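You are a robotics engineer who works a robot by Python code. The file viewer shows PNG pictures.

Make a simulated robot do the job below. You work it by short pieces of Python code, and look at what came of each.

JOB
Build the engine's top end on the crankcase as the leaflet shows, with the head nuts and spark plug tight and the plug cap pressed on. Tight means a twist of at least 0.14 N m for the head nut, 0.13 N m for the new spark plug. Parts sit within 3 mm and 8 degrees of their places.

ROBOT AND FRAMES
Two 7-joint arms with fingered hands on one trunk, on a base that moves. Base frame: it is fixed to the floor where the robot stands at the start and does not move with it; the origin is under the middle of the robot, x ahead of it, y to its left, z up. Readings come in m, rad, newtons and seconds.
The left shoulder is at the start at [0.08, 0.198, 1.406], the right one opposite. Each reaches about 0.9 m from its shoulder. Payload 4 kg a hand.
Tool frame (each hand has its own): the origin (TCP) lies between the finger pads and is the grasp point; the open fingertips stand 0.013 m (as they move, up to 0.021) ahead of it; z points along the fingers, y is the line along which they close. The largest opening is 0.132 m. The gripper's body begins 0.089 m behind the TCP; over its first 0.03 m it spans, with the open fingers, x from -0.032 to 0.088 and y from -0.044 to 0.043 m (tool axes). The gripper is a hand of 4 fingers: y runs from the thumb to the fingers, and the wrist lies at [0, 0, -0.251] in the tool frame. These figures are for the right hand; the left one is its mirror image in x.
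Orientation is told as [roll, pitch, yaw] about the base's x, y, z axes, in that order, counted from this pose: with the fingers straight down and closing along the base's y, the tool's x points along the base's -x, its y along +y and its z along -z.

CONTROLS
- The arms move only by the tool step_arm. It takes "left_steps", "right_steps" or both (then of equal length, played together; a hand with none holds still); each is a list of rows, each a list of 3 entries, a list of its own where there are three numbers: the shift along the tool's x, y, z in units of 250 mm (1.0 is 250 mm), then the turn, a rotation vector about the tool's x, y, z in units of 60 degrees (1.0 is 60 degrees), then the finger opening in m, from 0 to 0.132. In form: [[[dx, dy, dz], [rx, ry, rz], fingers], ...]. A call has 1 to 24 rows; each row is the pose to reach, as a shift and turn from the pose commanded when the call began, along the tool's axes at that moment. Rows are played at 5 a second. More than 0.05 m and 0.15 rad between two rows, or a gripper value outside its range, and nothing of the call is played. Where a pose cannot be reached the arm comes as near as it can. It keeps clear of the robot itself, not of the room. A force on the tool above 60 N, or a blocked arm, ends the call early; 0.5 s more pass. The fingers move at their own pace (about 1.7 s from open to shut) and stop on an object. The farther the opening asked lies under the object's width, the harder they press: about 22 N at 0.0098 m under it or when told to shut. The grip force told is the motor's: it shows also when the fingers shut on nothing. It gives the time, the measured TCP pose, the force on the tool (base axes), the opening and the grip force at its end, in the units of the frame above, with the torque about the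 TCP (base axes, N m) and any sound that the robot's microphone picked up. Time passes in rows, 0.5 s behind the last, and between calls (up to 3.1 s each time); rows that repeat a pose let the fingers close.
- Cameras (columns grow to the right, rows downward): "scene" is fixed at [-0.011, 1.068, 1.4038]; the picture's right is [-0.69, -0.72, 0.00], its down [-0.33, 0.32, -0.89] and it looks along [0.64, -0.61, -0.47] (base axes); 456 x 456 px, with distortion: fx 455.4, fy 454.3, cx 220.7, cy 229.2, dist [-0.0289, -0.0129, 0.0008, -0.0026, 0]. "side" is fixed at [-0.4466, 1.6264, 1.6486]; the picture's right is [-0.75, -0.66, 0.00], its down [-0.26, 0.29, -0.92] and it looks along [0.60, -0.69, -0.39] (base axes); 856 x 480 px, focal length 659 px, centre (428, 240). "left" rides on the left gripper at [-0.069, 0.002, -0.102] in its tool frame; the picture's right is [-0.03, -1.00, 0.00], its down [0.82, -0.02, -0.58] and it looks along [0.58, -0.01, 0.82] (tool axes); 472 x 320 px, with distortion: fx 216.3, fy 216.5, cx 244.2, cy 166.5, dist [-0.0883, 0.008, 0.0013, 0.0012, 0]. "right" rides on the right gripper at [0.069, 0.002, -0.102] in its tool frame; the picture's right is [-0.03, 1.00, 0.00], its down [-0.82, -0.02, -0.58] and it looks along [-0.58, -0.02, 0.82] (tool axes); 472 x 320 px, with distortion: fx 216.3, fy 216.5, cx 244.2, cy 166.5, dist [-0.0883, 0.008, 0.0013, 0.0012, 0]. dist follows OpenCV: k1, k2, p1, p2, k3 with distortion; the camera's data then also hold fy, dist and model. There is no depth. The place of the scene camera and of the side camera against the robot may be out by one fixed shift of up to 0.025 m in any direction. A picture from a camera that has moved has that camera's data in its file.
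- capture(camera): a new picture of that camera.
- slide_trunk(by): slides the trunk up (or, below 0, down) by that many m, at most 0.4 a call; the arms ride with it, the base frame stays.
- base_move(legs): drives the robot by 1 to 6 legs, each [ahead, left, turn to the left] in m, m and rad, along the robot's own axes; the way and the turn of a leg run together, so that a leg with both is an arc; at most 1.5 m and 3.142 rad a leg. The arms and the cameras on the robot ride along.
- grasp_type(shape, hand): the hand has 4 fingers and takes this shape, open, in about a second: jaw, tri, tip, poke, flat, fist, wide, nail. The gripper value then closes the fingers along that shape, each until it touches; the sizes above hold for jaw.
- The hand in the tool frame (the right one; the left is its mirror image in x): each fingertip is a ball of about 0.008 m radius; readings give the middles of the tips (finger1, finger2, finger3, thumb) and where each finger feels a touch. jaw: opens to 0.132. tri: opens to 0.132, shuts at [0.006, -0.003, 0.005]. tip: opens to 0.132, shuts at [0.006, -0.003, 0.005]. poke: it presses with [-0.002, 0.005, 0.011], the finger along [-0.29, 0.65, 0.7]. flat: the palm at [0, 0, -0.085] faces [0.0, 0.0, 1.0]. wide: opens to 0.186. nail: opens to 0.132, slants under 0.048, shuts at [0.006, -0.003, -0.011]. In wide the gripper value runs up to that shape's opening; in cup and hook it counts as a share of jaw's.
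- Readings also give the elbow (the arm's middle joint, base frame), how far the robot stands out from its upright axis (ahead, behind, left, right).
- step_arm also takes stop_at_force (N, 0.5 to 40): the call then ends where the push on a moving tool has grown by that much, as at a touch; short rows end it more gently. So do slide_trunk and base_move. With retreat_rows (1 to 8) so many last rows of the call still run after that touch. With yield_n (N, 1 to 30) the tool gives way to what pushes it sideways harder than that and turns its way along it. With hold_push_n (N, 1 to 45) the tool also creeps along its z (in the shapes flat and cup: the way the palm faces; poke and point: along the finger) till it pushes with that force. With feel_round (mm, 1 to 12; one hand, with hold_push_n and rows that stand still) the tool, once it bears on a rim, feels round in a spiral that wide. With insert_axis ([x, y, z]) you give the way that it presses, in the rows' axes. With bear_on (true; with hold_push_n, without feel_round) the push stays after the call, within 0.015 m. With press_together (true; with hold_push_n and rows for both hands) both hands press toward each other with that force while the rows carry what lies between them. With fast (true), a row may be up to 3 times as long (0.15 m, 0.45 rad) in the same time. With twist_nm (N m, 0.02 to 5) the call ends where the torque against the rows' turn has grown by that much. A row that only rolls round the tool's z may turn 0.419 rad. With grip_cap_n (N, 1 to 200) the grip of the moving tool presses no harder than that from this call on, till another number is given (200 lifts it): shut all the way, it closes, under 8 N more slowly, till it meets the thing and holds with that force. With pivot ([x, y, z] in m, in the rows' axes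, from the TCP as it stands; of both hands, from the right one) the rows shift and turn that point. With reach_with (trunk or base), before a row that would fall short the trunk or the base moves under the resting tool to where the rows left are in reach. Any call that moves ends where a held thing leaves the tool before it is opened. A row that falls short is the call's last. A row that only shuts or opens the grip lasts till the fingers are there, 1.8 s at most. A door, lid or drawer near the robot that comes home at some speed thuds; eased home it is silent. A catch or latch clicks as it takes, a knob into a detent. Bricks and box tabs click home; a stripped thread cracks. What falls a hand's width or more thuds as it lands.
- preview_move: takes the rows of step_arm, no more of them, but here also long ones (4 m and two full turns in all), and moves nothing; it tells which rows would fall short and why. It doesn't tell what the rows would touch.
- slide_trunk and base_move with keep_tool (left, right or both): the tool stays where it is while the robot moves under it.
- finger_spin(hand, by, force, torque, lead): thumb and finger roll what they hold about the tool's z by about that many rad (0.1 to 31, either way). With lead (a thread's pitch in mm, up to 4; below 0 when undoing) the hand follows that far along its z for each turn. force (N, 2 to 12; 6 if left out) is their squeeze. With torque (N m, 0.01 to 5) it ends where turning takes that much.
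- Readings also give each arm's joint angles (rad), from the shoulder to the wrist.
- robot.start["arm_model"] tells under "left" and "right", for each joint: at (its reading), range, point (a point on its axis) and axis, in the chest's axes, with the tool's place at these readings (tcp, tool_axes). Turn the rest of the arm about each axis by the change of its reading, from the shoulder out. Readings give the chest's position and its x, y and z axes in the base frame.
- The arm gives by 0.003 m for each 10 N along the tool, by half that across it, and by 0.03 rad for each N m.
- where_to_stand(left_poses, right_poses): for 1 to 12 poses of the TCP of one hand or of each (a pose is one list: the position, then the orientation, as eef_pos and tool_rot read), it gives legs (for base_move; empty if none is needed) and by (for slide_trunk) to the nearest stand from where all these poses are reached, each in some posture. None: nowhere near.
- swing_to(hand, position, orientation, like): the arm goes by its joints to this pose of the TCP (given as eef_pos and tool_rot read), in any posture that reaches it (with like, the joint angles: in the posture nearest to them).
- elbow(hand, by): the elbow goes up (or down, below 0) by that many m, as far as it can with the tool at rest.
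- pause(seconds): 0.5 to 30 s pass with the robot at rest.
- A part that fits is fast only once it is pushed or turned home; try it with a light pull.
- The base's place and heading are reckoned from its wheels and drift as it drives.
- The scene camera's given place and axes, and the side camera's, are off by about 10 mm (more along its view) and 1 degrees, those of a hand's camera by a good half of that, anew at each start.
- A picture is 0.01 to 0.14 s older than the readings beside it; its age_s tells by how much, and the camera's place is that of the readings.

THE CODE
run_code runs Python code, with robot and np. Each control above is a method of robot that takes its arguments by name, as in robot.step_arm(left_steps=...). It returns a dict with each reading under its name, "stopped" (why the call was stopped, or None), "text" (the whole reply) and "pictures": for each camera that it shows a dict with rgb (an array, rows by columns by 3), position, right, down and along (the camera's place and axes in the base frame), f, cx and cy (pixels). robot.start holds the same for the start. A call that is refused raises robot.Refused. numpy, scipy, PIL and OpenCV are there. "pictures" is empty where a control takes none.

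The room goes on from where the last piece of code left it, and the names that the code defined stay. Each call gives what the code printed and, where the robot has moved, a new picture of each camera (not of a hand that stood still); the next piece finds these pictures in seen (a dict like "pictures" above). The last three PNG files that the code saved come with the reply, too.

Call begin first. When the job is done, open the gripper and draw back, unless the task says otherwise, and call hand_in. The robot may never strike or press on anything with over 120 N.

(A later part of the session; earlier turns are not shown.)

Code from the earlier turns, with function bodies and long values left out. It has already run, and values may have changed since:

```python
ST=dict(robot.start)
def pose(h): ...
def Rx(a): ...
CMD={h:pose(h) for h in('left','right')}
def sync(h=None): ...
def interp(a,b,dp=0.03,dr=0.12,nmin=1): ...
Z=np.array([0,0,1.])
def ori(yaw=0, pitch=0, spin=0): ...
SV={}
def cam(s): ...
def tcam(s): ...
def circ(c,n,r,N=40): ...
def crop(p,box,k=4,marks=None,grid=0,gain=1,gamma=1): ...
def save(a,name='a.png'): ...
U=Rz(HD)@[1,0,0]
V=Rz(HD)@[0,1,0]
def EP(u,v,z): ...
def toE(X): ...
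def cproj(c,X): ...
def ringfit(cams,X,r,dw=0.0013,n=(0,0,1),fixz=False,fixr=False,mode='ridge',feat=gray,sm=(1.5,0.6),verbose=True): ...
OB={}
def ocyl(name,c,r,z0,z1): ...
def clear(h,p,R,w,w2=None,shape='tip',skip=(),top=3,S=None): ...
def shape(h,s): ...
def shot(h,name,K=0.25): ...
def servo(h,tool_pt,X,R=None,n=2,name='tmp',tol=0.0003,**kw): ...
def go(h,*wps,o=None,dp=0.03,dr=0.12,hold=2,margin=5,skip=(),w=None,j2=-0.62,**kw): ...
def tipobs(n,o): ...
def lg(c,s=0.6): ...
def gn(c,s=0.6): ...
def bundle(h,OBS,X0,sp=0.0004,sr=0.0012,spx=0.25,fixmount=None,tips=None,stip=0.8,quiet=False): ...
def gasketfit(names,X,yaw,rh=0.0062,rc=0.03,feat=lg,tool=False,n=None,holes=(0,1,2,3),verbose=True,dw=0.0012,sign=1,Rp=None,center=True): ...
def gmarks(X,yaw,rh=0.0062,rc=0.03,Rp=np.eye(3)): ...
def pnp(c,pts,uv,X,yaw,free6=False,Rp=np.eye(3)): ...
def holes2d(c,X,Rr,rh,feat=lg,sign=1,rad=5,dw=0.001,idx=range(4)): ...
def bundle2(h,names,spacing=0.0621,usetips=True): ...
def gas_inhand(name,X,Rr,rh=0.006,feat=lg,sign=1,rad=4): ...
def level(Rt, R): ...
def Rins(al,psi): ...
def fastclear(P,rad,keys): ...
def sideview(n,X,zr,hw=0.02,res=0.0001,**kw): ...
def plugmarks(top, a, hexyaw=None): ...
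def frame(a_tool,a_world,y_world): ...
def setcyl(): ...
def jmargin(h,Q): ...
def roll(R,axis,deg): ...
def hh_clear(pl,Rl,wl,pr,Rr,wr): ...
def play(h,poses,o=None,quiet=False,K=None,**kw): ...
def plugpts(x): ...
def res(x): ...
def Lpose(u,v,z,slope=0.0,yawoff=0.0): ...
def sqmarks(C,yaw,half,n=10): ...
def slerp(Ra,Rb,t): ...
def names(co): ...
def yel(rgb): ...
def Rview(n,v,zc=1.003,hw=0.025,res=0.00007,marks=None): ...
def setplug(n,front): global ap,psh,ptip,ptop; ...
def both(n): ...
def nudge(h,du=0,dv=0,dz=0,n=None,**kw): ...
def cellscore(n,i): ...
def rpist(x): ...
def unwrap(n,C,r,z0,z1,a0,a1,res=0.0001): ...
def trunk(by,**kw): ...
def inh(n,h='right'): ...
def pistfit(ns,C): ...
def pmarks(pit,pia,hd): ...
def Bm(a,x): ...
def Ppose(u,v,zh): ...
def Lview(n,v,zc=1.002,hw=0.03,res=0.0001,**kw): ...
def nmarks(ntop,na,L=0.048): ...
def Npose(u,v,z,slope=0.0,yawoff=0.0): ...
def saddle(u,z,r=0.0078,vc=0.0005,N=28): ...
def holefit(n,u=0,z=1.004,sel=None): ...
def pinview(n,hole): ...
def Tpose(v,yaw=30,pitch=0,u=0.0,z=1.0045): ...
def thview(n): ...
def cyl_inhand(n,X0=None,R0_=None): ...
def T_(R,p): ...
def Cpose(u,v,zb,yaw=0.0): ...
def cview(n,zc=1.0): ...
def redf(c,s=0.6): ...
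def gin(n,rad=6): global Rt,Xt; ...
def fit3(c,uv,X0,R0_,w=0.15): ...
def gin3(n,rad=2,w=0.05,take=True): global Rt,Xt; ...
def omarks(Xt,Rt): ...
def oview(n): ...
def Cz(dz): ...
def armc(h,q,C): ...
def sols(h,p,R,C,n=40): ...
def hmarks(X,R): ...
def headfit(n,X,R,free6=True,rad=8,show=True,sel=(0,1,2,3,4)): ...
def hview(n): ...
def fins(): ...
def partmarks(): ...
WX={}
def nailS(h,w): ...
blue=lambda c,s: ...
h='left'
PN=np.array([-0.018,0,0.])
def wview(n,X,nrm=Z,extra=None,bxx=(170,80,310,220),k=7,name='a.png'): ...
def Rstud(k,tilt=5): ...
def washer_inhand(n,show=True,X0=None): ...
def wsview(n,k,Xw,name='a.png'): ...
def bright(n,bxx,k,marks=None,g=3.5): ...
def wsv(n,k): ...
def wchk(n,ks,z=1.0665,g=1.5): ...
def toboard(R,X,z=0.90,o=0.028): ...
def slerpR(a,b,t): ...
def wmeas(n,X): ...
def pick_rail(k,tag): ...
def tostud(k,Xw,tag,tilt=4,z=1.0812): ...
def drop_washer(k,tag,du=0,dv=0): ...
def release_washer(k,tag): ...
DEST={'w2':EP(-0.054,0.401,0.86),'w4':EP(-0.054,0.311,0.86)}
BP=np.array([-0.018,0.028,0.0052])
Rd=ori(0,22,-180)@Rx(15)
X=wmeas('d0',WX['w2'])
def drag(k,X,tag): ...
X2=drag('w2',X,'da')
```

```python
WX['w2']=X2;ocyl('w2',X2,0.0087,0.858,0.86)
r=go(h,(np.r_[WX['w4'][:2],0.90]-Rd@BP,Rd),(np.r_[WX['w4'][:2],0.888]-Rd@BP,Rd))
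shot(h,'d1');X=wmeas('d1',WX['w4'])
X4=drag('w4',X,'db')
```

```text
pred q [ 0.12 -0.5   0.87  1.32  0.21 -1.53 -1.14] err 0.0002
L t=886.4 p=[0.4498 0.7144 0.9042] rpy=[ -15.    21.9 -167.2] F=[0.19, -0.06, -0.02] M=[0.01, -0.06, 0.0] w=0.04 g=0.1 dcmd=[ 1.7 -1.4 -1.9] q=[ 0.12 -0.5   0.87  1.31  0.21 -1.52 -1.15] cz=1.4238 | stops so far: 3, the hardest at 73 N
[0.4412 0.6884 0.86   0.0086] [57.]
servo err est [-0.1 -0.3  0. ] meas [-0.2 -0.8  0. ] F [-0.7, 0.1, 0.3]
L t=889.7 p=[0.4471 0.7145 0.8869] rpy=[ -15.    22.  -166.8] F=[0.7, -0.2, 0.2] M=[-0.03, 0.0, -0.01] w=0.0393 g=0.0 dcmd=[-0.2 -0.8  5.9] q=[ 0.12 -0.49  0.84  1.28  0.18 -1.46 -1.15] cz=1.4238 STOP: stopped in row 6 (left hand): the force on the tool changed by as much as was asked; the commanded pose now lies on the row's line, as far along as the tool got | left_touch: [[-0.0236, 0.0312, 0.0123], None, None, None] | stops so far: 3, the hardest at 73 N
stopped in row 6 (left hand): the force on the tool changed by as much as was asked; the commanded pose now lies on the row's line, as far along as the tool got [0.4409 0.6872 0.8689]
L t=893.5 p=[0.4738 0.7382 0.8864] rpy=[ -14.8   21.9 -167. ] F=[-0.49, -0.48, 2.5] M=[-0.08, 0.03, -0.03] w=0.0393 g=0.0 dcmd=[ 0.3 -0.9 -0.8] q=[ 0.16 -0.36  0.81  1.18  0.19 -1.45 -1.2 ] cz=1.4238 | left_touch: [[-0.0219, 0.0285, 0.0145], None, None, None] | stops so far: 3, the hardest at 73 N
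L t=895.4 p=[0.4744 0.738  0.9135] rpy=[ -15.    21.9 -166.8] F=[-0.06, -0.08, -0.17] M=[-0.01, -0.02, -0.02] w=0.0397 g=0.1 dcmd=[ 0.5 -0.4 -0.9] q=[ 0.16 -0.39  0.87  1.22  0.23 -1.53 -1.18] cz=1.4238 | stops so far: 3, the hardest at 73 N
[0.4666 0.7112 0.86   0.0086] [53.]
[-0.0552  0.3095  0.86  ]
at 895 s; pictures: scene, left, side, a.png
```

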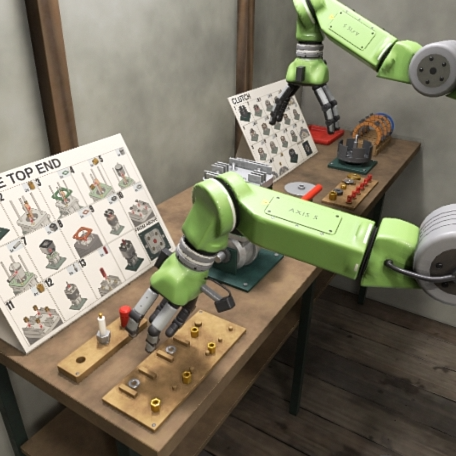

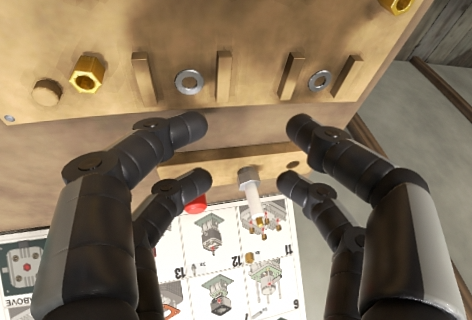

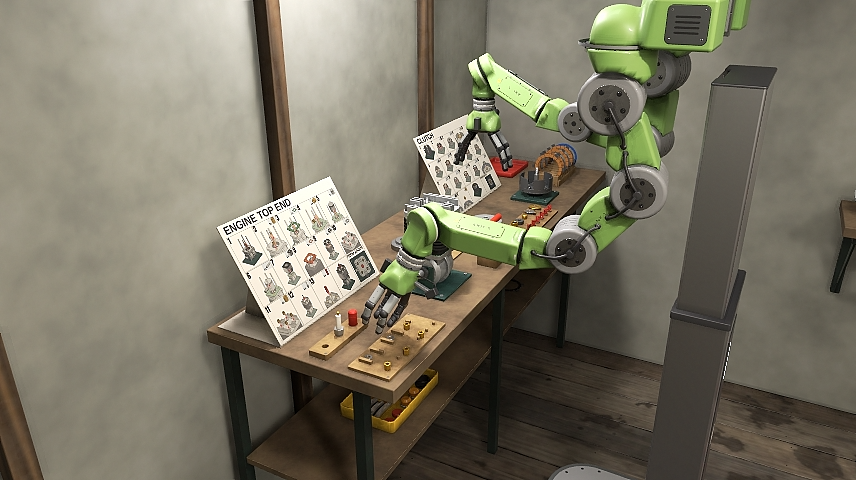

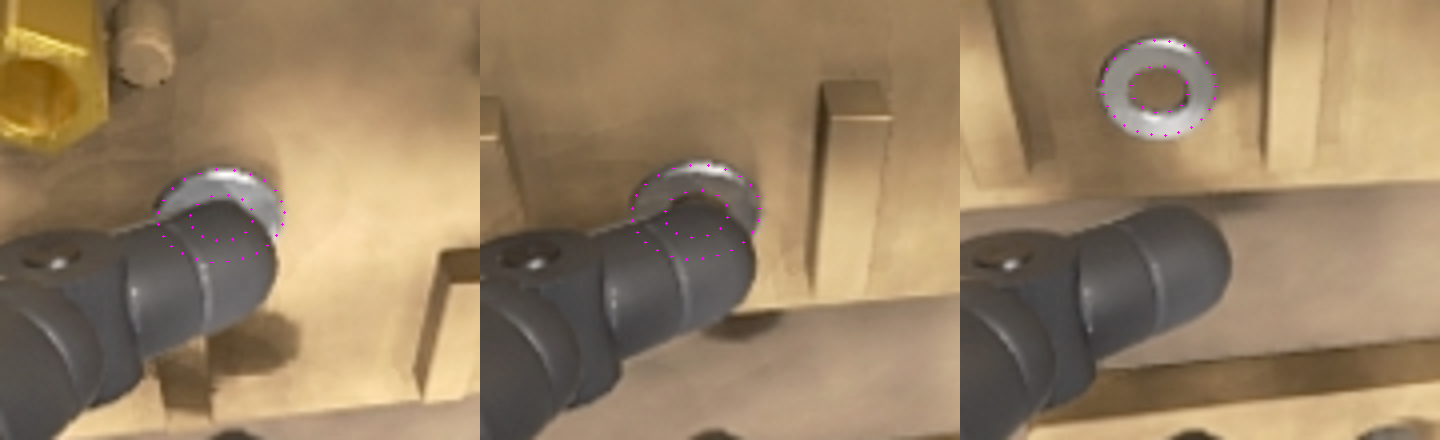

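```python
WX['w4']=X4;ocyl('w4',X4,0.0087,0.858,0.86)
Rw=ori(90,0,-180)
r=go(h,(CMD[h][0]+Z*0.03,None),(np.r_[X4[:2],0.96]-Rw@PN,Rw),quiet=True)
r=shape(h,'nail')
r=play(h,[CMD[h]]*8,o=0.027,grip_cap_n=20,quiet=True)
def pick_flat(k,tag):
    X=WX[k].copy()
    go(h,(np.r_[X[:2],0.885]-Rw@PN,Rw),o=0.027,quiet=True);shot(h,tag+'0');X=wmeas(tag+'0',X)
    servo(h,PN,np.r_[X[:2],0.864],Rw,name=tag+'1');X=wmeas(tag+'1',X)
    p=np.r_[X[:2],0.8545]-Rw@PN
    r=play(h,interp(CMD[h],(p,Rw),0.0015,0.1)+[(p,Rw)]*2,stop_at_force=2);shot(h,tag+'2');X=wmeas(tag+'2',X)
    p_,R_=cam(tag+'2')['tp'];e=R_.T@(X-p_);print('in tool',e.round(4),r['stopped'])
    if not r['stopped'] or abs(e[0]+0.018)>0.0017 or abs(e[1])>0.002 or pose(h)[0][2]>0.8592: wview(tag+'2',X);return False
    r=play(h,[CMD[h]]*3,hold_push_n=3)
    r=play(h,[CMD[h]]*8,o=0.005,grip_cap_n=5,hold_push_n=3)
    r=nudge(h,dz=0.018,n=5);shot(h,tag+'3');return 'left_touch' in r
def wheld(n):
    Xw=washer_inhand(n)
    save(crop(SV[n],(200,90,300,180),9,marks=cproj(tcam(n),np.vstack([circ(Xw-[0,0,.001],Z,0.0086,24),circ(Xw-[0,0,.001],Z,0.0046,16)])),gamma=.8),'a.png');return Xw
ok=pick_flat('w4','wc');print(ok)
if ok: Xw=wheld('wc3');OB.pop('w4')
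```

```text
[0.4658 0.7114 0.86   0.0086] [104.]
servo err est [-0.  -0.3 -0.3] meas [-0.  -0.6 -0.6] F [-0.2, 0.3, -0.5]
[0.4665 0.7119 0.86   0.0086] [110.]
L t=909.1 p=[0.4633 0.7284 0.8557] rpy=[ -0.2   0.1 -77.1] F=[0.02, -0.23, -0.2] M=[-0.02, 0.01, 0.0] w=0.0274 g=0.1 dcmd=[ 0.8 -1.   1.2] q=[ 0.26 -0.06  0.9   0.64  0.55 -1.78  0.32] cz=1.4262 | stops so far: 3, the hardest at 73 N
[0.4661 0.7115 0.86   0.0086] [98.]
in tool [-0.0174 -0.0005 -0.0051] None
False
at 909 s; pictures: scene, left, side, a.png
```

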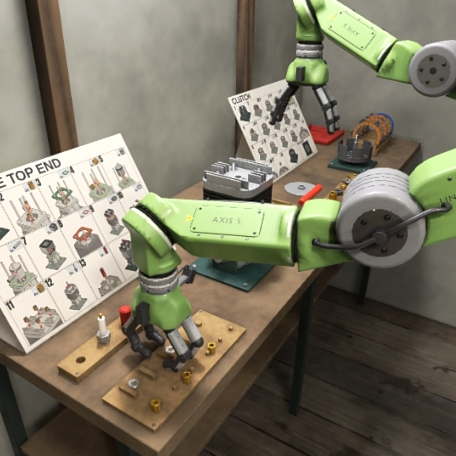

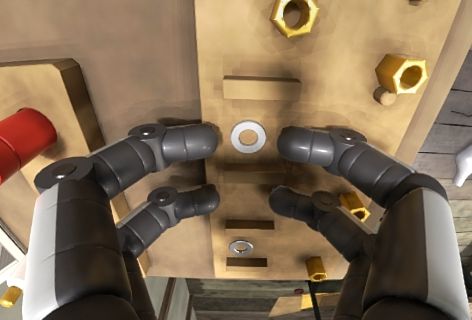

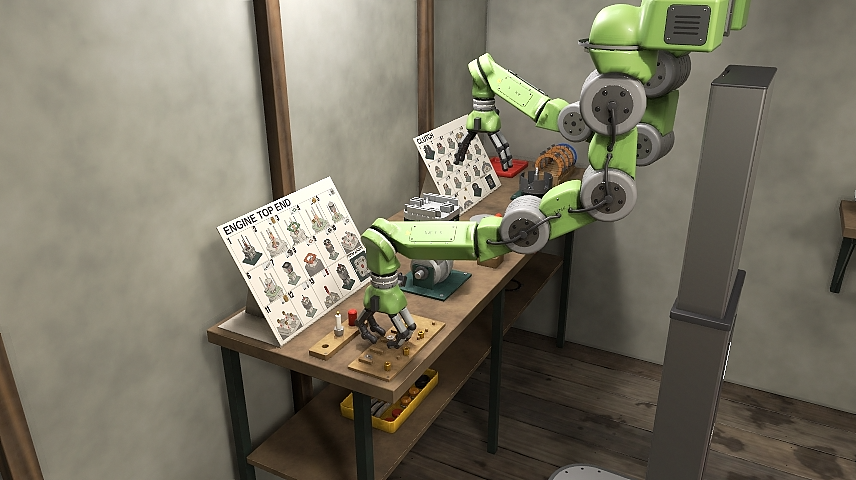

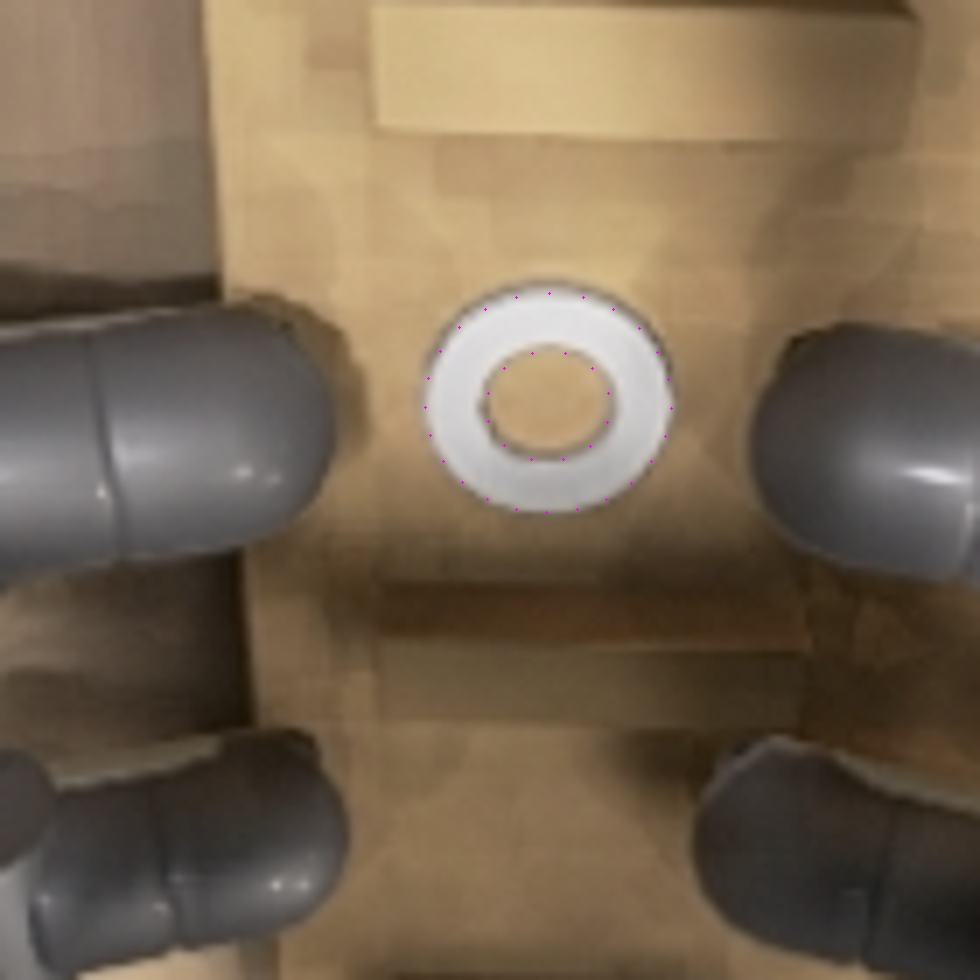

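```python
def pinch_flat(tag):
    r=play(h,[CMD[h]]*5,hold_push_n=3)
    r=play(h,[CMD[h]]*8,o=0.005,grip_cap_n=5,hold_push_n=3)
    r=nudge(h,dz=0.018,n=5);shot(h,tag+'3');return 'left_touch' in r
ok=pinch_flat('wc');print(ok)
if ok: Xw=wheld('wc3');OB.pop('w4')
```

```text
L t=910.3 p=[0.4645 0.7301 0.856 ] rpy=[ -0.1   0.1 -77.1] F=[-0.03, 0.56, 2.29] M=[-0.01, -0.04, -0.01] w=0.0268 g=0.0 dcmd=[1.8 1.5 1.1] q=[ 0.26 -0.05  0.9   0.63  0.55 -1.78  0.31] cz=1.4263 | left_touch: [[-0.0186, 0.0165, -0.0026], [0.0179, 0.0166, -0.0036], None, [-0.0185, -0.0194, -0.0027]] | stops so far: 3, the hardest at 73 N
L t=912.1 p=[0.4637 0.729  0.854 ] rpy=[ -0.1   0.  -77.1] F=[0.05, 0.0, 3.13] M=[-0.02, 0.0, 0.04] w=0.01 g=4.8 dcmd=[-0.8 -1.1 -2. ] q=[ 0.26 -0.05  0.9   0.63  0.55 -1.78  0.31] cz=1.4262 | left_touch: [[-0.0189, 0.0079, -0.0041], None, None, [-0.0174, -0.0095, -0.0034]] | stops so far: 3, the hardest at 73 N
L t=913.8 p=[0.4636 0.7282 0.8723] rpy=[ -0.1   0.1 -77.1] F=[0.27, -0.28, 0.37] M=[0.02, -0.02, 0.0] w=0.0072 g=4.9 dcmd=[-0.1 -0.8  0.3] q=[ 0.26 -0.08  0.95  0.65  0.58 -1.84  0.34] cz=1.4262 | left_touch: [[-0.0181, 0.0079, -0.0027], None, None, [-0.0186, -0.0086, -0.003]] | stops so far: 3, the hardest at 73 N
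True
washer in hand [-0.0175 -0.0003 -0.0028] -80.0
at 914 s; pictures: scene, left, side, a.png
```

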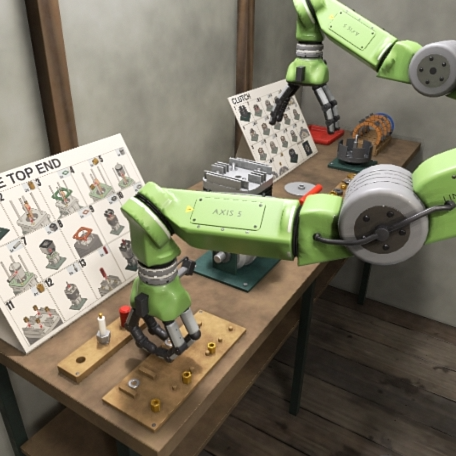

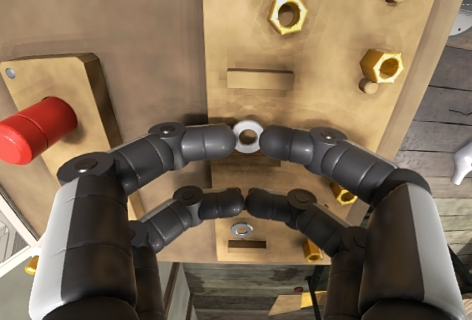

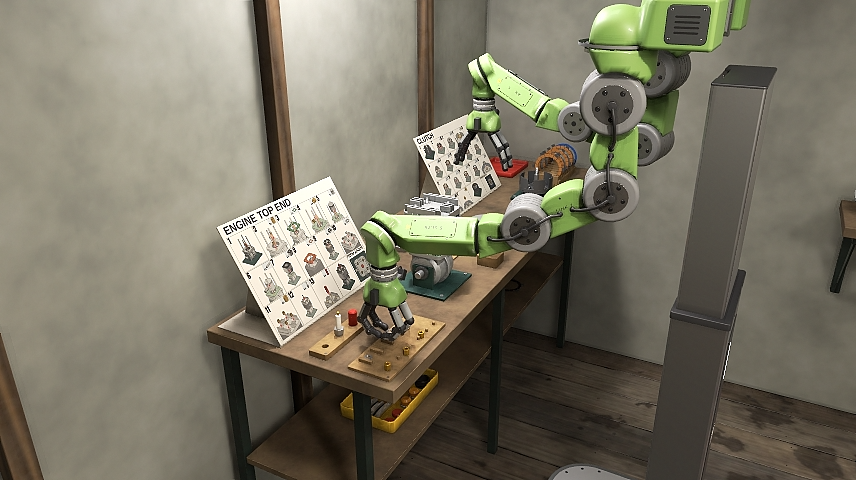

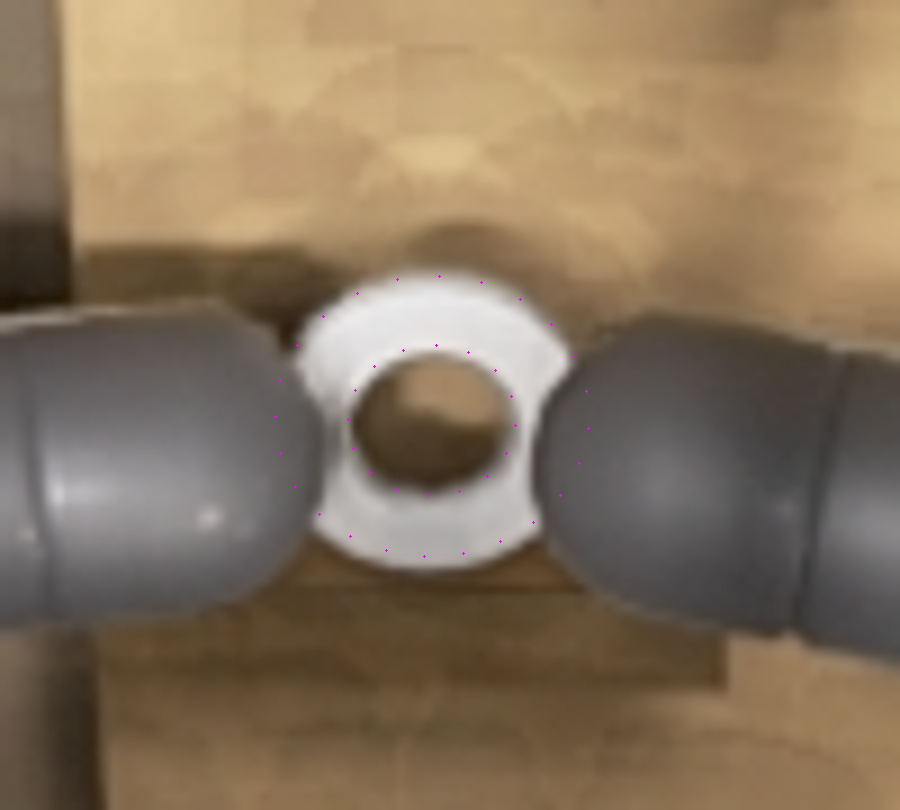

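```python
Xw=Xw+[0.0003,0,0]
k='FL';Rs=tostud(k,Xw,'wc');save(wsv('wc5',k),'a.png')
```

```text
servo err est [-0.1  0.1 -0.8] meas [-0.2  0.2 -1.6] F [-0.4, 1.0, 0.0]
servo err est [ 0.3 -0.1 -0.1] meas [ 0.6 -0.2 -0.2] F [0.5, 0.7, -0.2]
[[-0.0177, 0.0076, -0.0033], None, None, [-0.0178, -0.0078, -0.0025]] [-0.377, 0.099, 1.428, 0.328, 0.838, -2.398, 1.293] [0.0329, 0.3219, 1.4199]
washer-stud [ 0.2 -0.1  2.8]
at 922 s; pictures: scene, left, side, a.png
```

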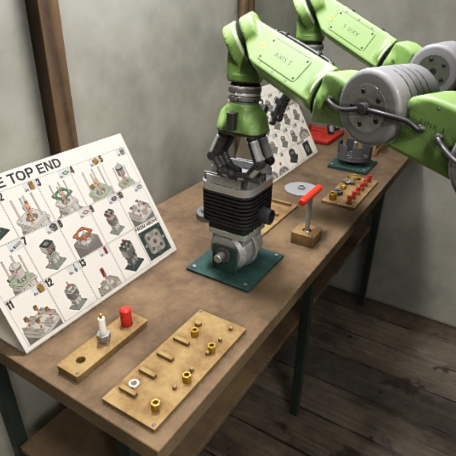

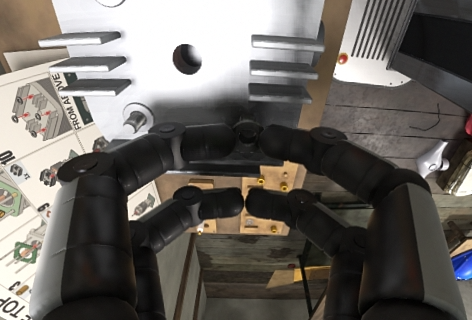

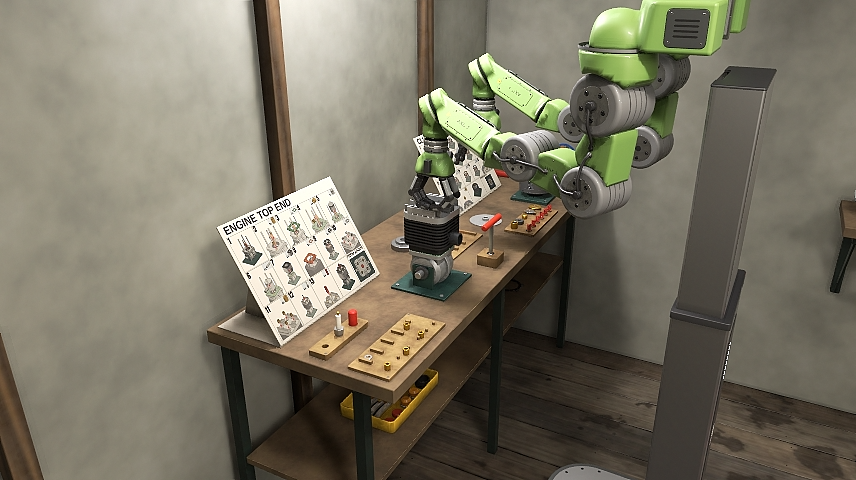

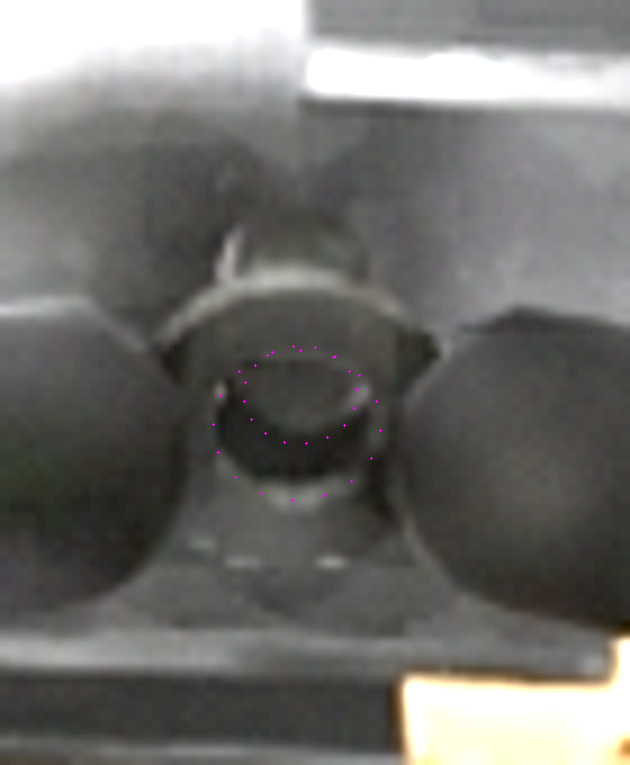

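```python
ok=drop_washer(k,'wc',dv=-0.0006)
t=ST['left_touch'];print(ok,t)
```

```text
washer-stud [ 0.  -0.8 -1.1]
L t=925.2 p=[0.5498 0.4621 1.0733] rpy=[ -0.2   3.8 -77.2] F=[-0.75, 0.5, 0.3] M=[-0.03, -0.01, -0.07] w=0.0071 g=4.9 dcmd=[0.9 0.7 0.8] q=[-0.38  0.1   1.41  0.33  0.83 -2.38  1.28] cz=1.4199 | left_touch: [[-0.0191, 0.008, -0.0032], None, None, [-0.0173, -0.0091, -0.0032]] | stops so far: 3, the hardest at 73 N
washer-stud [ 0.  -0.6 -3.8]
True [[-0.0191, 0.008, -0.0032], None, None, [-0.0173, -0.0091, -0.0032]]
at 925 s; pictures: scene, left, side, a.png
```

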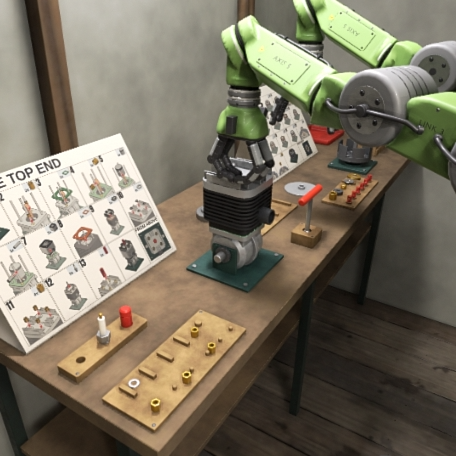

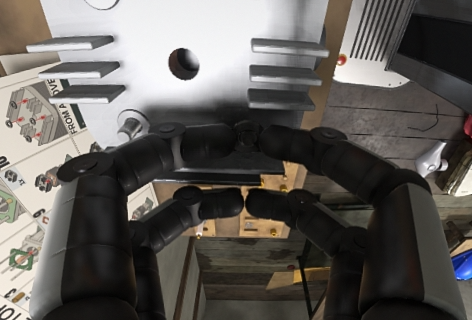

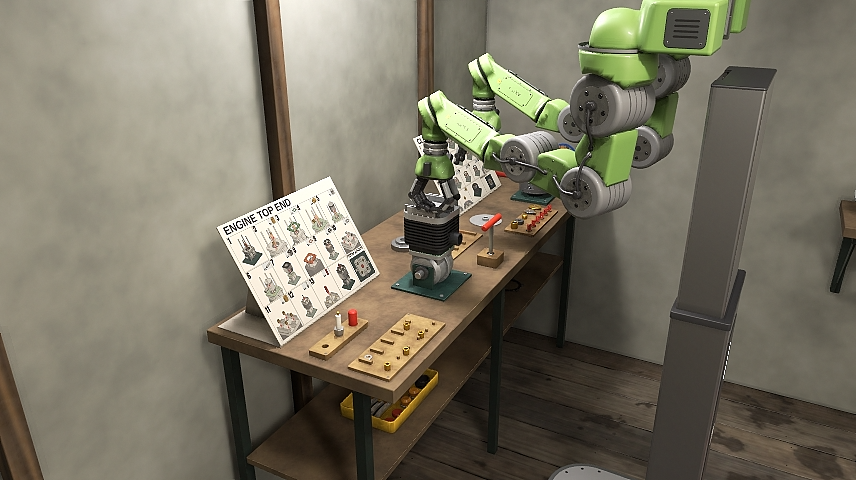

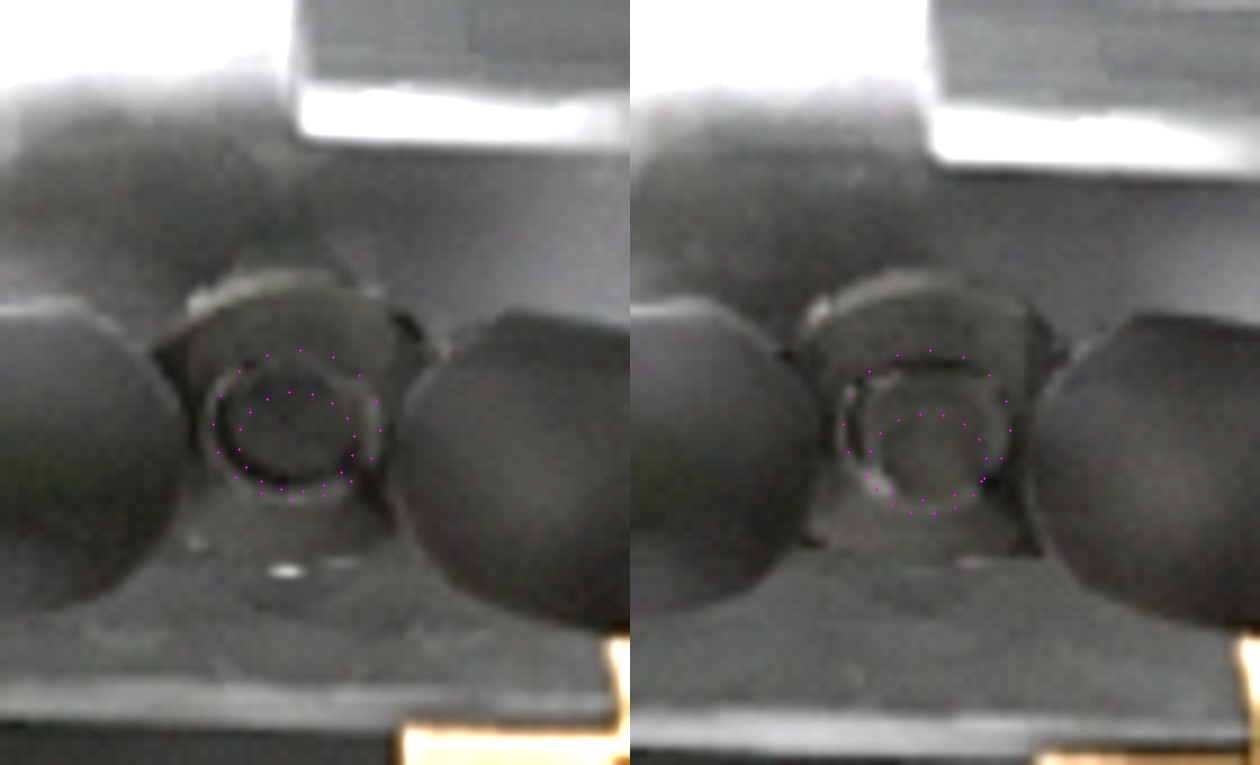

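```python
r=nudge(h,dz=-0.0015,stop_at_force=2)
release_washer(k,'wc')
def pick_flat(k,tag):
    X=WX[k].copy()
    toboard(Rw,X,0.885,o=0.027);shot(h,tag+'0');X=wmeas(tag+'0',X)
    servo(h,PN,np.r_[X[:2],0.863],Rw,name=tag+'1');X=wmeas(tag+'1',X)
    p=np.r_[X[:2],0.8555]-Rw@PN
    r=play(h,interp(CMD[h],(p,Rw),0.0015,0.1)+[(p,Rw)]*2,stop_at_force=2);shot(h,tag+'2');X=wmeas(tag+'2',X)
    p_,R_=cam(tag+'2')['tp'];e=R_.T@(X-p_);print('in tool',e.round(4),r['stopped'])
    if abs(e[0]+0.018)>0.0017 or abs(e[1])>0.002 or pose(h)[0][2]>0.8585: wview(tag+'2',X);return False
    return pinch_flat(tag)
ok=pick_flat('w2','wd');print(ok)
if ok: Xw=wheld('wd3');OB.pop('w2')
```

```text
L t=926.3 p=[0.5492 0.4608 1.0723] rpy=[ -0.3   3.8 -77.2] F=[-0.15, 1.41, 0.55] M=[-0.05, 0.0, 0.04] w=0.0071 g=4.8 dcmd=[ 0.3 -0.8  1. ] q=[-0.38  0.1   1.41  0.33  0.83 -2.38  1.28] cz=1.4199 | left_touch: [[-0.0183, 0.0079, -0.002], None, None, [-0.0192, -0.0077, -0.0033]] | stops so far: 3, the hardest at 73 N
L t=928.7 p=[0.5492 0.4608 1.0723] rpy=[ -0.2   3.8 -77.1] F=[-0.24, 1.16, 0.38] M=[-0.04, -0.01, -0.02] w=0.0277 g=0.0 dcmd=[ 0.2 -0.6  0.7] q=[-0.38  0.1   1.41  0.33  0.83 -2.38  1.28] cz=1.4199 | stops so far: 3, the hardest at 73 N
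L t=930.6 p=[0.5509 0.4621 1.1061] rpy=[ -0.3   3.9 -77.1] F=[0.28, 0.45, 0.4] M=[0.01, 0.0, -0.02] w=0.0277 g=0.0 dcmd=[ 1.9  0.7 -0.5] q=[-0.38  0.14  1.49  0.25  0.89 -2.46  1.34] cz=1.4199 | stops so far: 3, the hardest at 73 N
[0.4471 0.8013 0.86   0.0086] [92.]
servo err est [ 0.  -0.7  0.1] meas [ 0.1 -1.4  0.1] F [-0.9, 0.2, 0.7]
[0.4481 0.8016 0.86   0.0086] [95.]
L t=938.8 p=[0.4434 0.818  0.857 ] rpy=[ -0.2   0.1 -77.2] F=[0.13, -0.11, 0.53] M=[0.01, 0.01, -0.02] w=0.028 g=0.0 dcmd=[-0.6 -1.1  1.5] q=[ 0.45  0.08  0.84  0.58  0.57 -1.82  0.14] cz=1.4054 | stops so far: 3, the hardest at 73 N
[0.4471 0.8014 0.86   0.0086] [93.]
in tool [-0.0176 -0.0003 -0.004 ] None
L t=940.0 p=[0.4452 0.8188 0.8537] rpy=[ -0.1   0.1 -77.2] F=[0.17, -0.17, 2.04] M=[-0.04, -0.06, 0.0] w=0.0281 g=0.0 dcmd=[ 1.6  0.1 -2.3] q=[ 0.45  0.09  0.83  0.58  0.56 -1.8   0.14] cz=1.4062 | left_touch: [[-0.0185, 0.0174, -0.0028], [0.0168, 0.0169, -0.0033], [0.0188, -0.018, -0.0031], None] | stops so far: 3, the hardest at 73 N
L t=941.9 p=[0.4448 0.8176 0.8556] rpy=[ -0.2  -0.1 -77.2] F=[-0.62, 0.14, 2.88] M=[-0.08, 0.01, -0.05] w=0.0109 g=5.2 dcmd=[-0.4 -1.2  1.9] q=[ 0.45  0.09  0.83  0.58  0.56 -1.81  0.14] cz=1.4062 | left_touch: [[-0.0171, 0.0081, -0.0036], None, None, [-0.0186, -0.0107, -0.0035]] | stops so far: 3, the hardest at 73 N
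L t=943.4 p=[0.4435 0.8191 0.8699] rpy=[ -0.2   0.1 -77.2] F=[-0.27, 0.15, 0.06] M=[0.01, -0.02, 0.0] w=0.0102 g=4.7 dcmd=[-1.3  1.5 -3.7] q=[ 0.45  0.05  0.89  0.59  0.59 -1.86  0.16] cz=1.4071 | left_touch: [[-0.0173, 0.0075, -0.0042], None, None, [-0.0177, -0.0098, -0.0037]] | stops so far: 3, the hardest at 73 N
True
washer in hand [-0.018  -0.0006 -0.004 ] -80.0
at 943 s; pictures: scene, left, side, b.png, a.png
```

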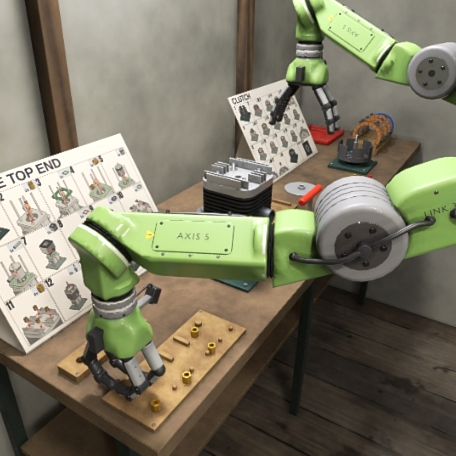

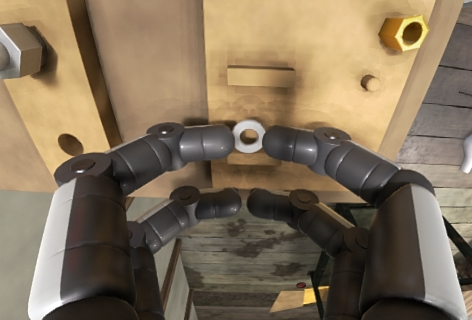

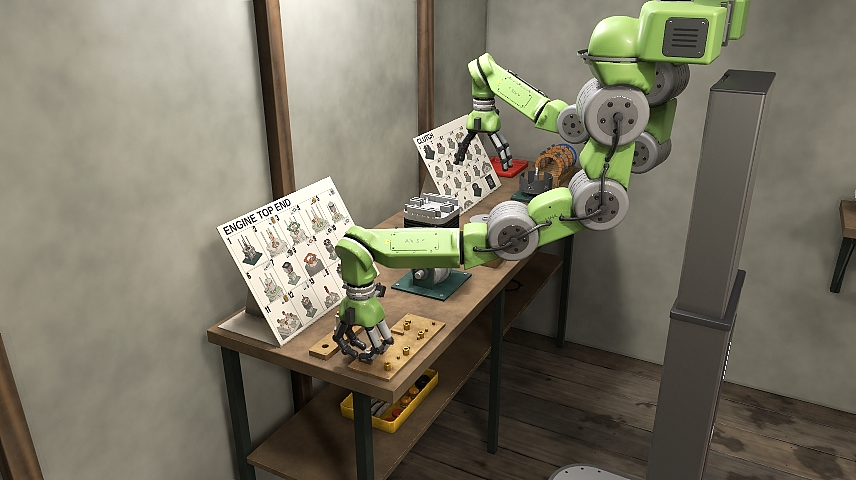

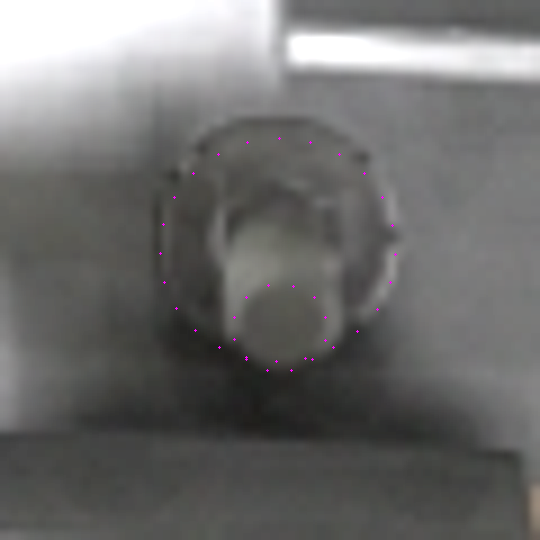

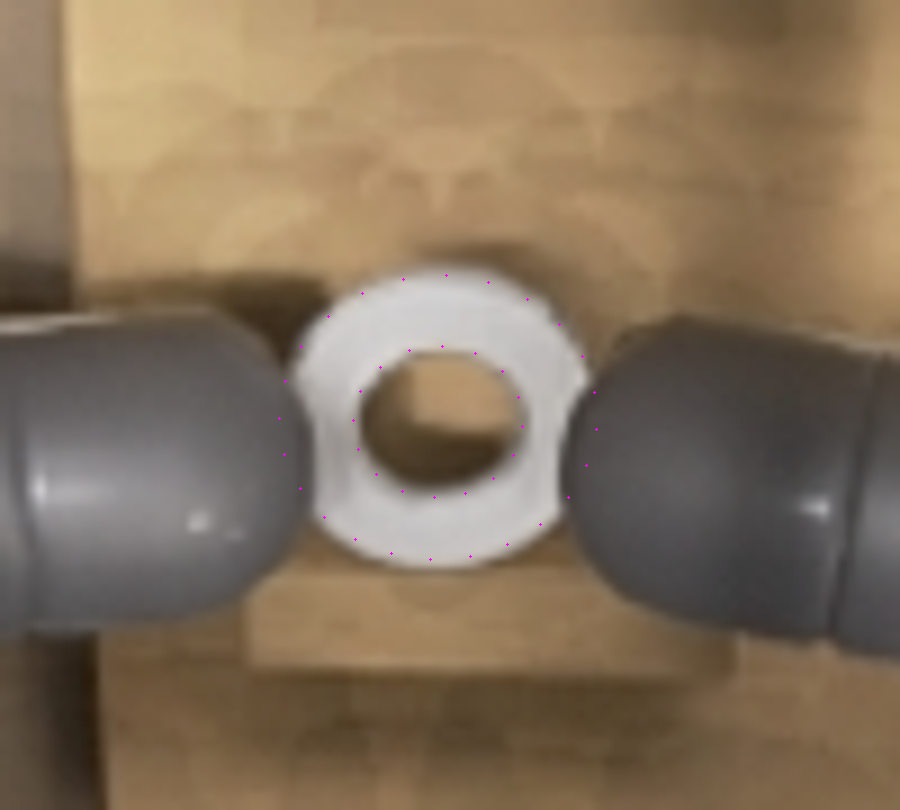

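```python
Xw=Xw+[0.0003,0,0]
r=go(h,(CMD[h][0]+Z*0.05,None),margin=None,quiet=True)
r=go(h,(EP(-0.06,0.36,0.97),ori(10,0,-180)),quiet=True)
k='FR';Rs=tostud(k,Xw,'wd');save(wsv('wd5',k),'a.png')
```

```text
servo err est [ 0.2 -0.1 -0.7] meas [ 0.4 -0.1 -1.4] F [-0.3, -0.3, -0.8]
servo err est [-0.7 -0.2 -0.3] meas [-1.4 -0.4 -0.5] F [0.8, 0.8, 0.9]
[[-0.0181, 0.0077, -0.0045], None, None, [-0.0185, -0.0101, -0.0046]] [-0.49, 0.271, 1.087, 0.574, 0.988, -2.424, -1.681] [0.0322, 0.3217, 1.4198]
washer-stud [-0.7 -0.   2.6]
at 956 s; pictures: scene, left, side, a.png
```

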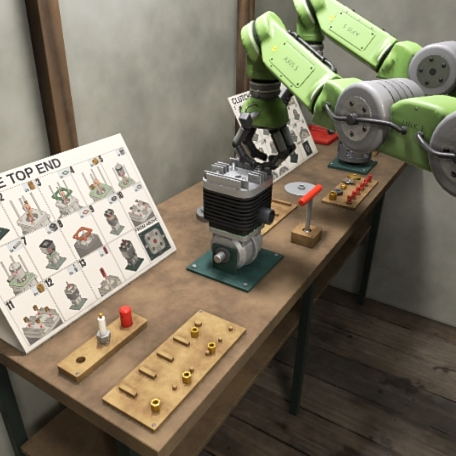

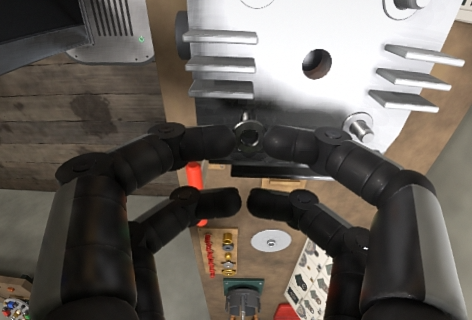

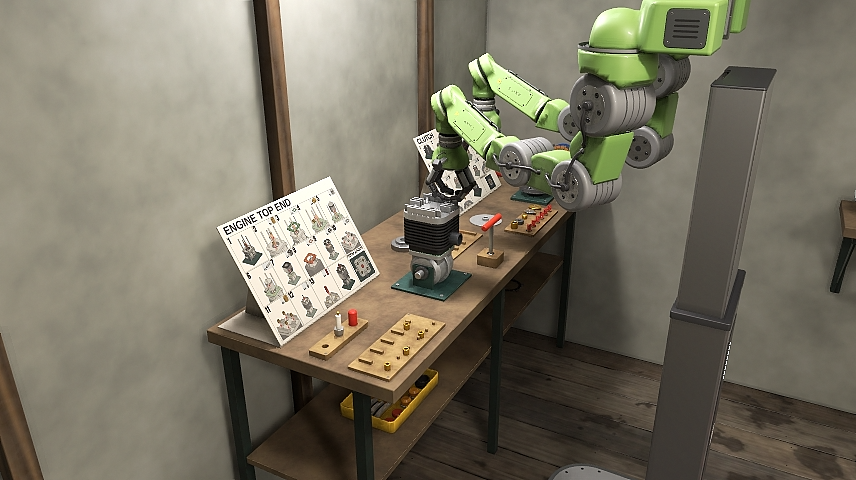

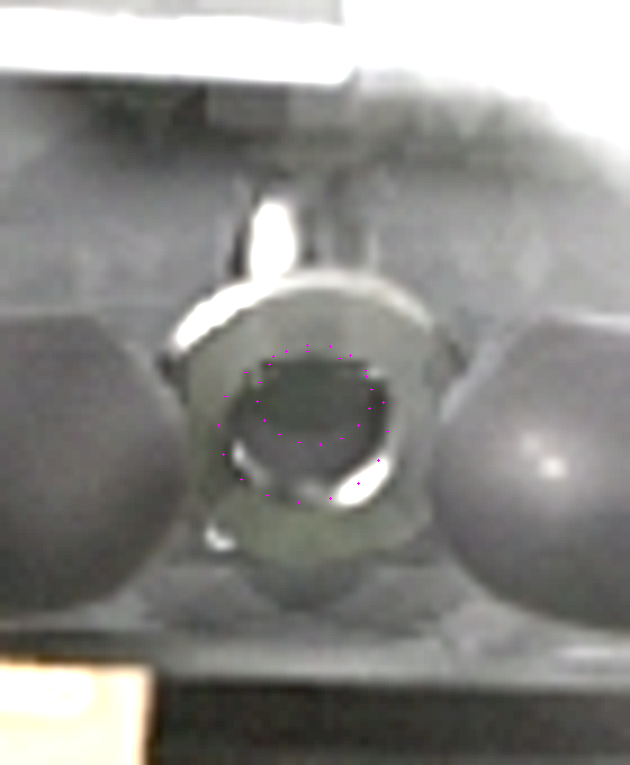

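```python
ok=drop_washer(k,'wd',dv=0.0004)
t=ST['left_touch'];print(ok,t)
```

```text
L t=958.1 p=[0.5709 0.3682 1.0761] rpy=[ -0.1   3.9 102.8] F=[0.8, 0.9, -0.7] M=[-0.02, 0.04, -0.03] w=0.0104 g=4.9 dcmd=[2.3 1.2 2.4] q=[-0.49  0.28  1.08  0.57  0.98 -2.42 -1.69] cz=1.4198 STOP: stopped in row 4 (left hand): the force on the tool changed by as much as was asked; the commanded pose now lies on the row's line, as far along as the tool got | left_touch: [[-0.0156, 0.008, -0.0041], None, None, [-0.0195, -0.0096, -0.0043]] | stops so far: 3, the hardest at 73 N
washer-stud [1.6 0.5 0.3]
False [[-0.0156, 0.008, -0.0041], None, None, [-0.0195, -0.0096, -0.0043]]
at 958 s; pictures: scene, side, a.png
```

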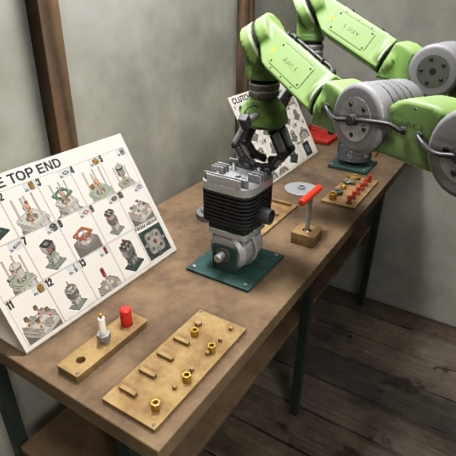

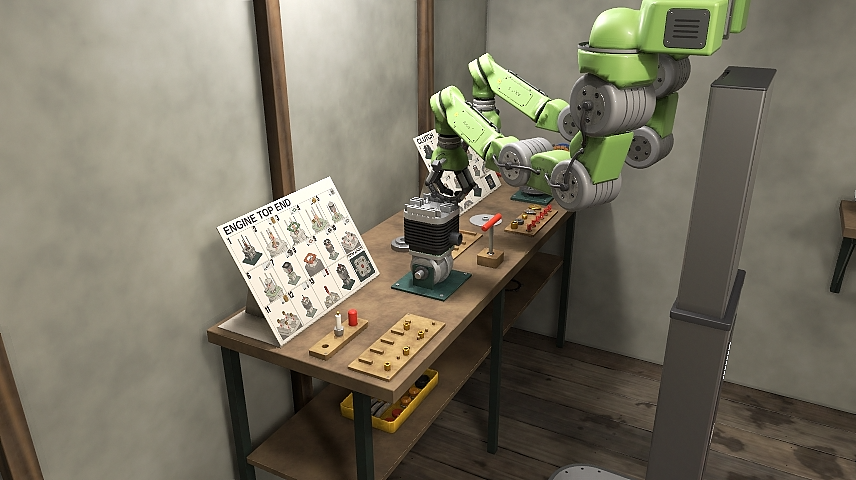

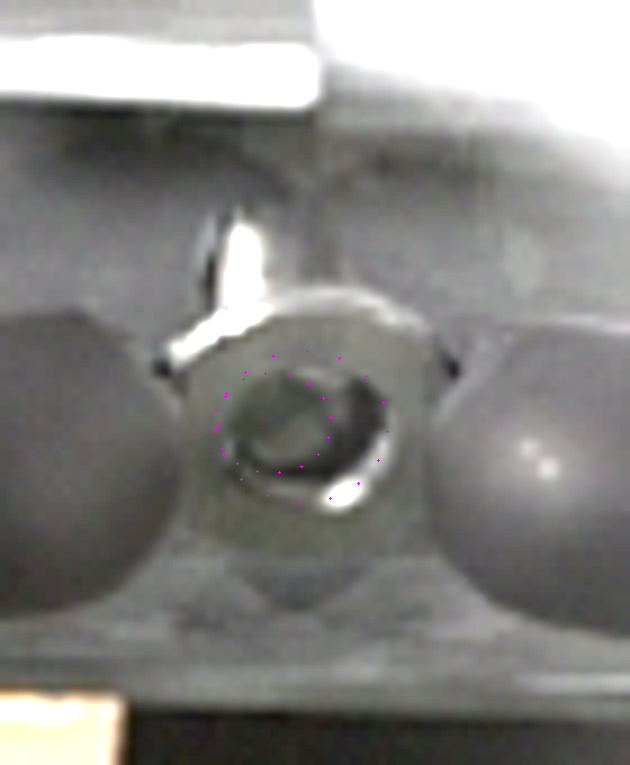

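```python
r=nudge(h,dz=0.001,du=-0.0017,dv=0.0003);shot(h,'wd6');save(wsv('wd6',k),'a.png')
```

```text
L t=958.8 p=[0.5683 0.3666 1.0773] rpy=[ -0.2   3.9 102.7] F=[0.21, 0.13, -0.01] M=[0.01, -0.01, 0.03] w=0.0104 g=4.8 dcmd=[-0.9 -1.1  0.4] q=[-0.49  0.26  1.09  0.58  0.99 -2.42 -1.68] cz=1.4198 | left_touch: [[-0.0163, 0.0078, -0.0036], None, None, [-0.0185, -0.0107, -0.0047]] | stops so far: 3, the hardest at 73 N
washer-stud [-0.5  0.3  1.6]
at 959 s; pictures: scene, side, a.png
```

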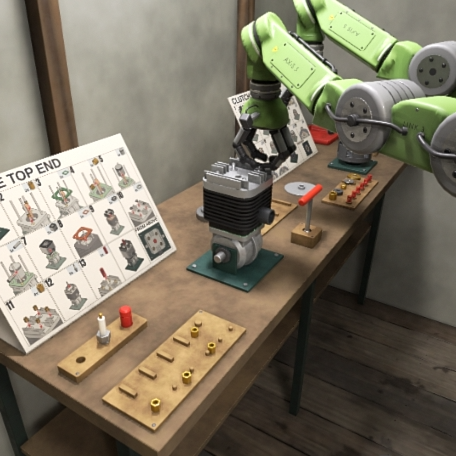

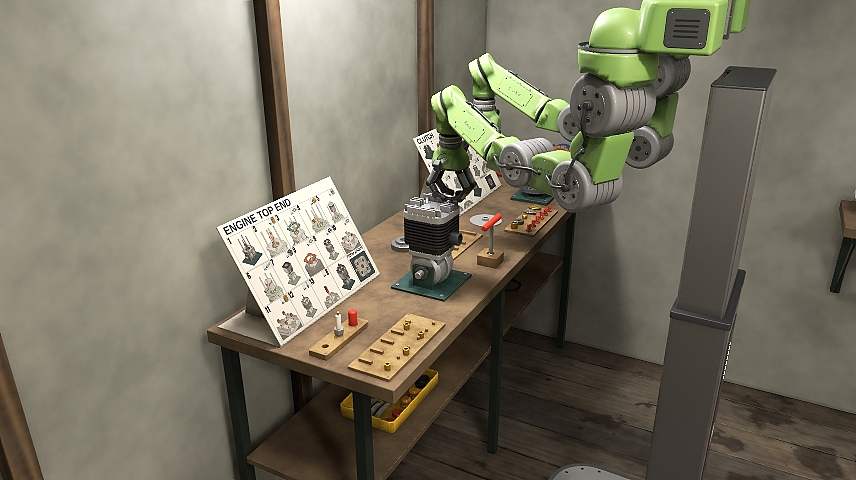

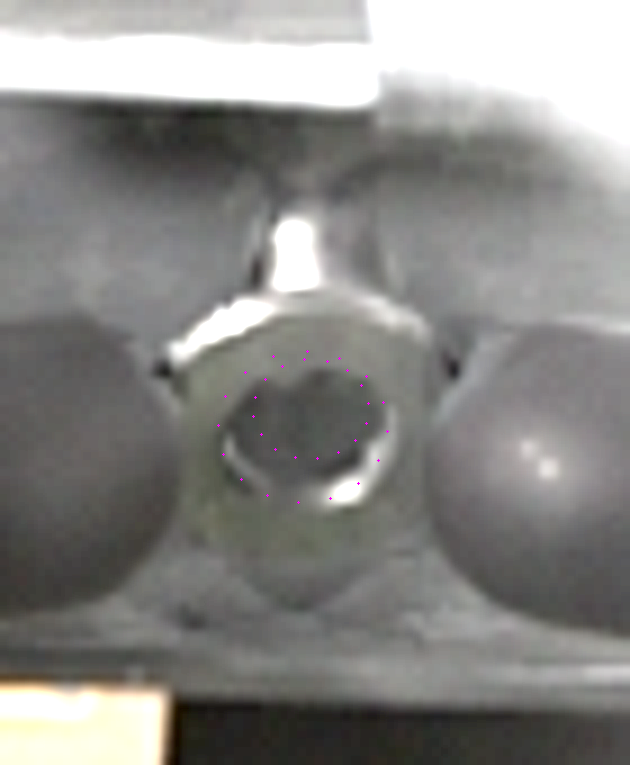

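```python
r=nudge(h,dz=-0.0035,du=-0.0004,n=4,stop_at_force=2);shot(h,'wd7');save(wsv('wd7',k),'a.png')
```

```text
L t=960.2 p=[0.568  0.3666 1.0728] rpy=[ -0.2   3.9 102.7] F=[2.01, 0.67, 0.14] M=[0.0, -0.01, -0.04] w=0.0105 g=5.0 dcmd=[-0.5 -0.4 -0.9] q=[-0.49  0.26  1.08  0.58  0.98 -2.41 -1.69] cz=1.4198 | left_touch: [[-0.0161, 0.0079, -0.0041], None, None, [-0.0191, -0.0098, -0.0038]] | stops so far: 3, the hardest at 73 N
washer-stud [-1.1  0.1 -2.4]
at 960 s; pictures: scene, left, side, a.png
```

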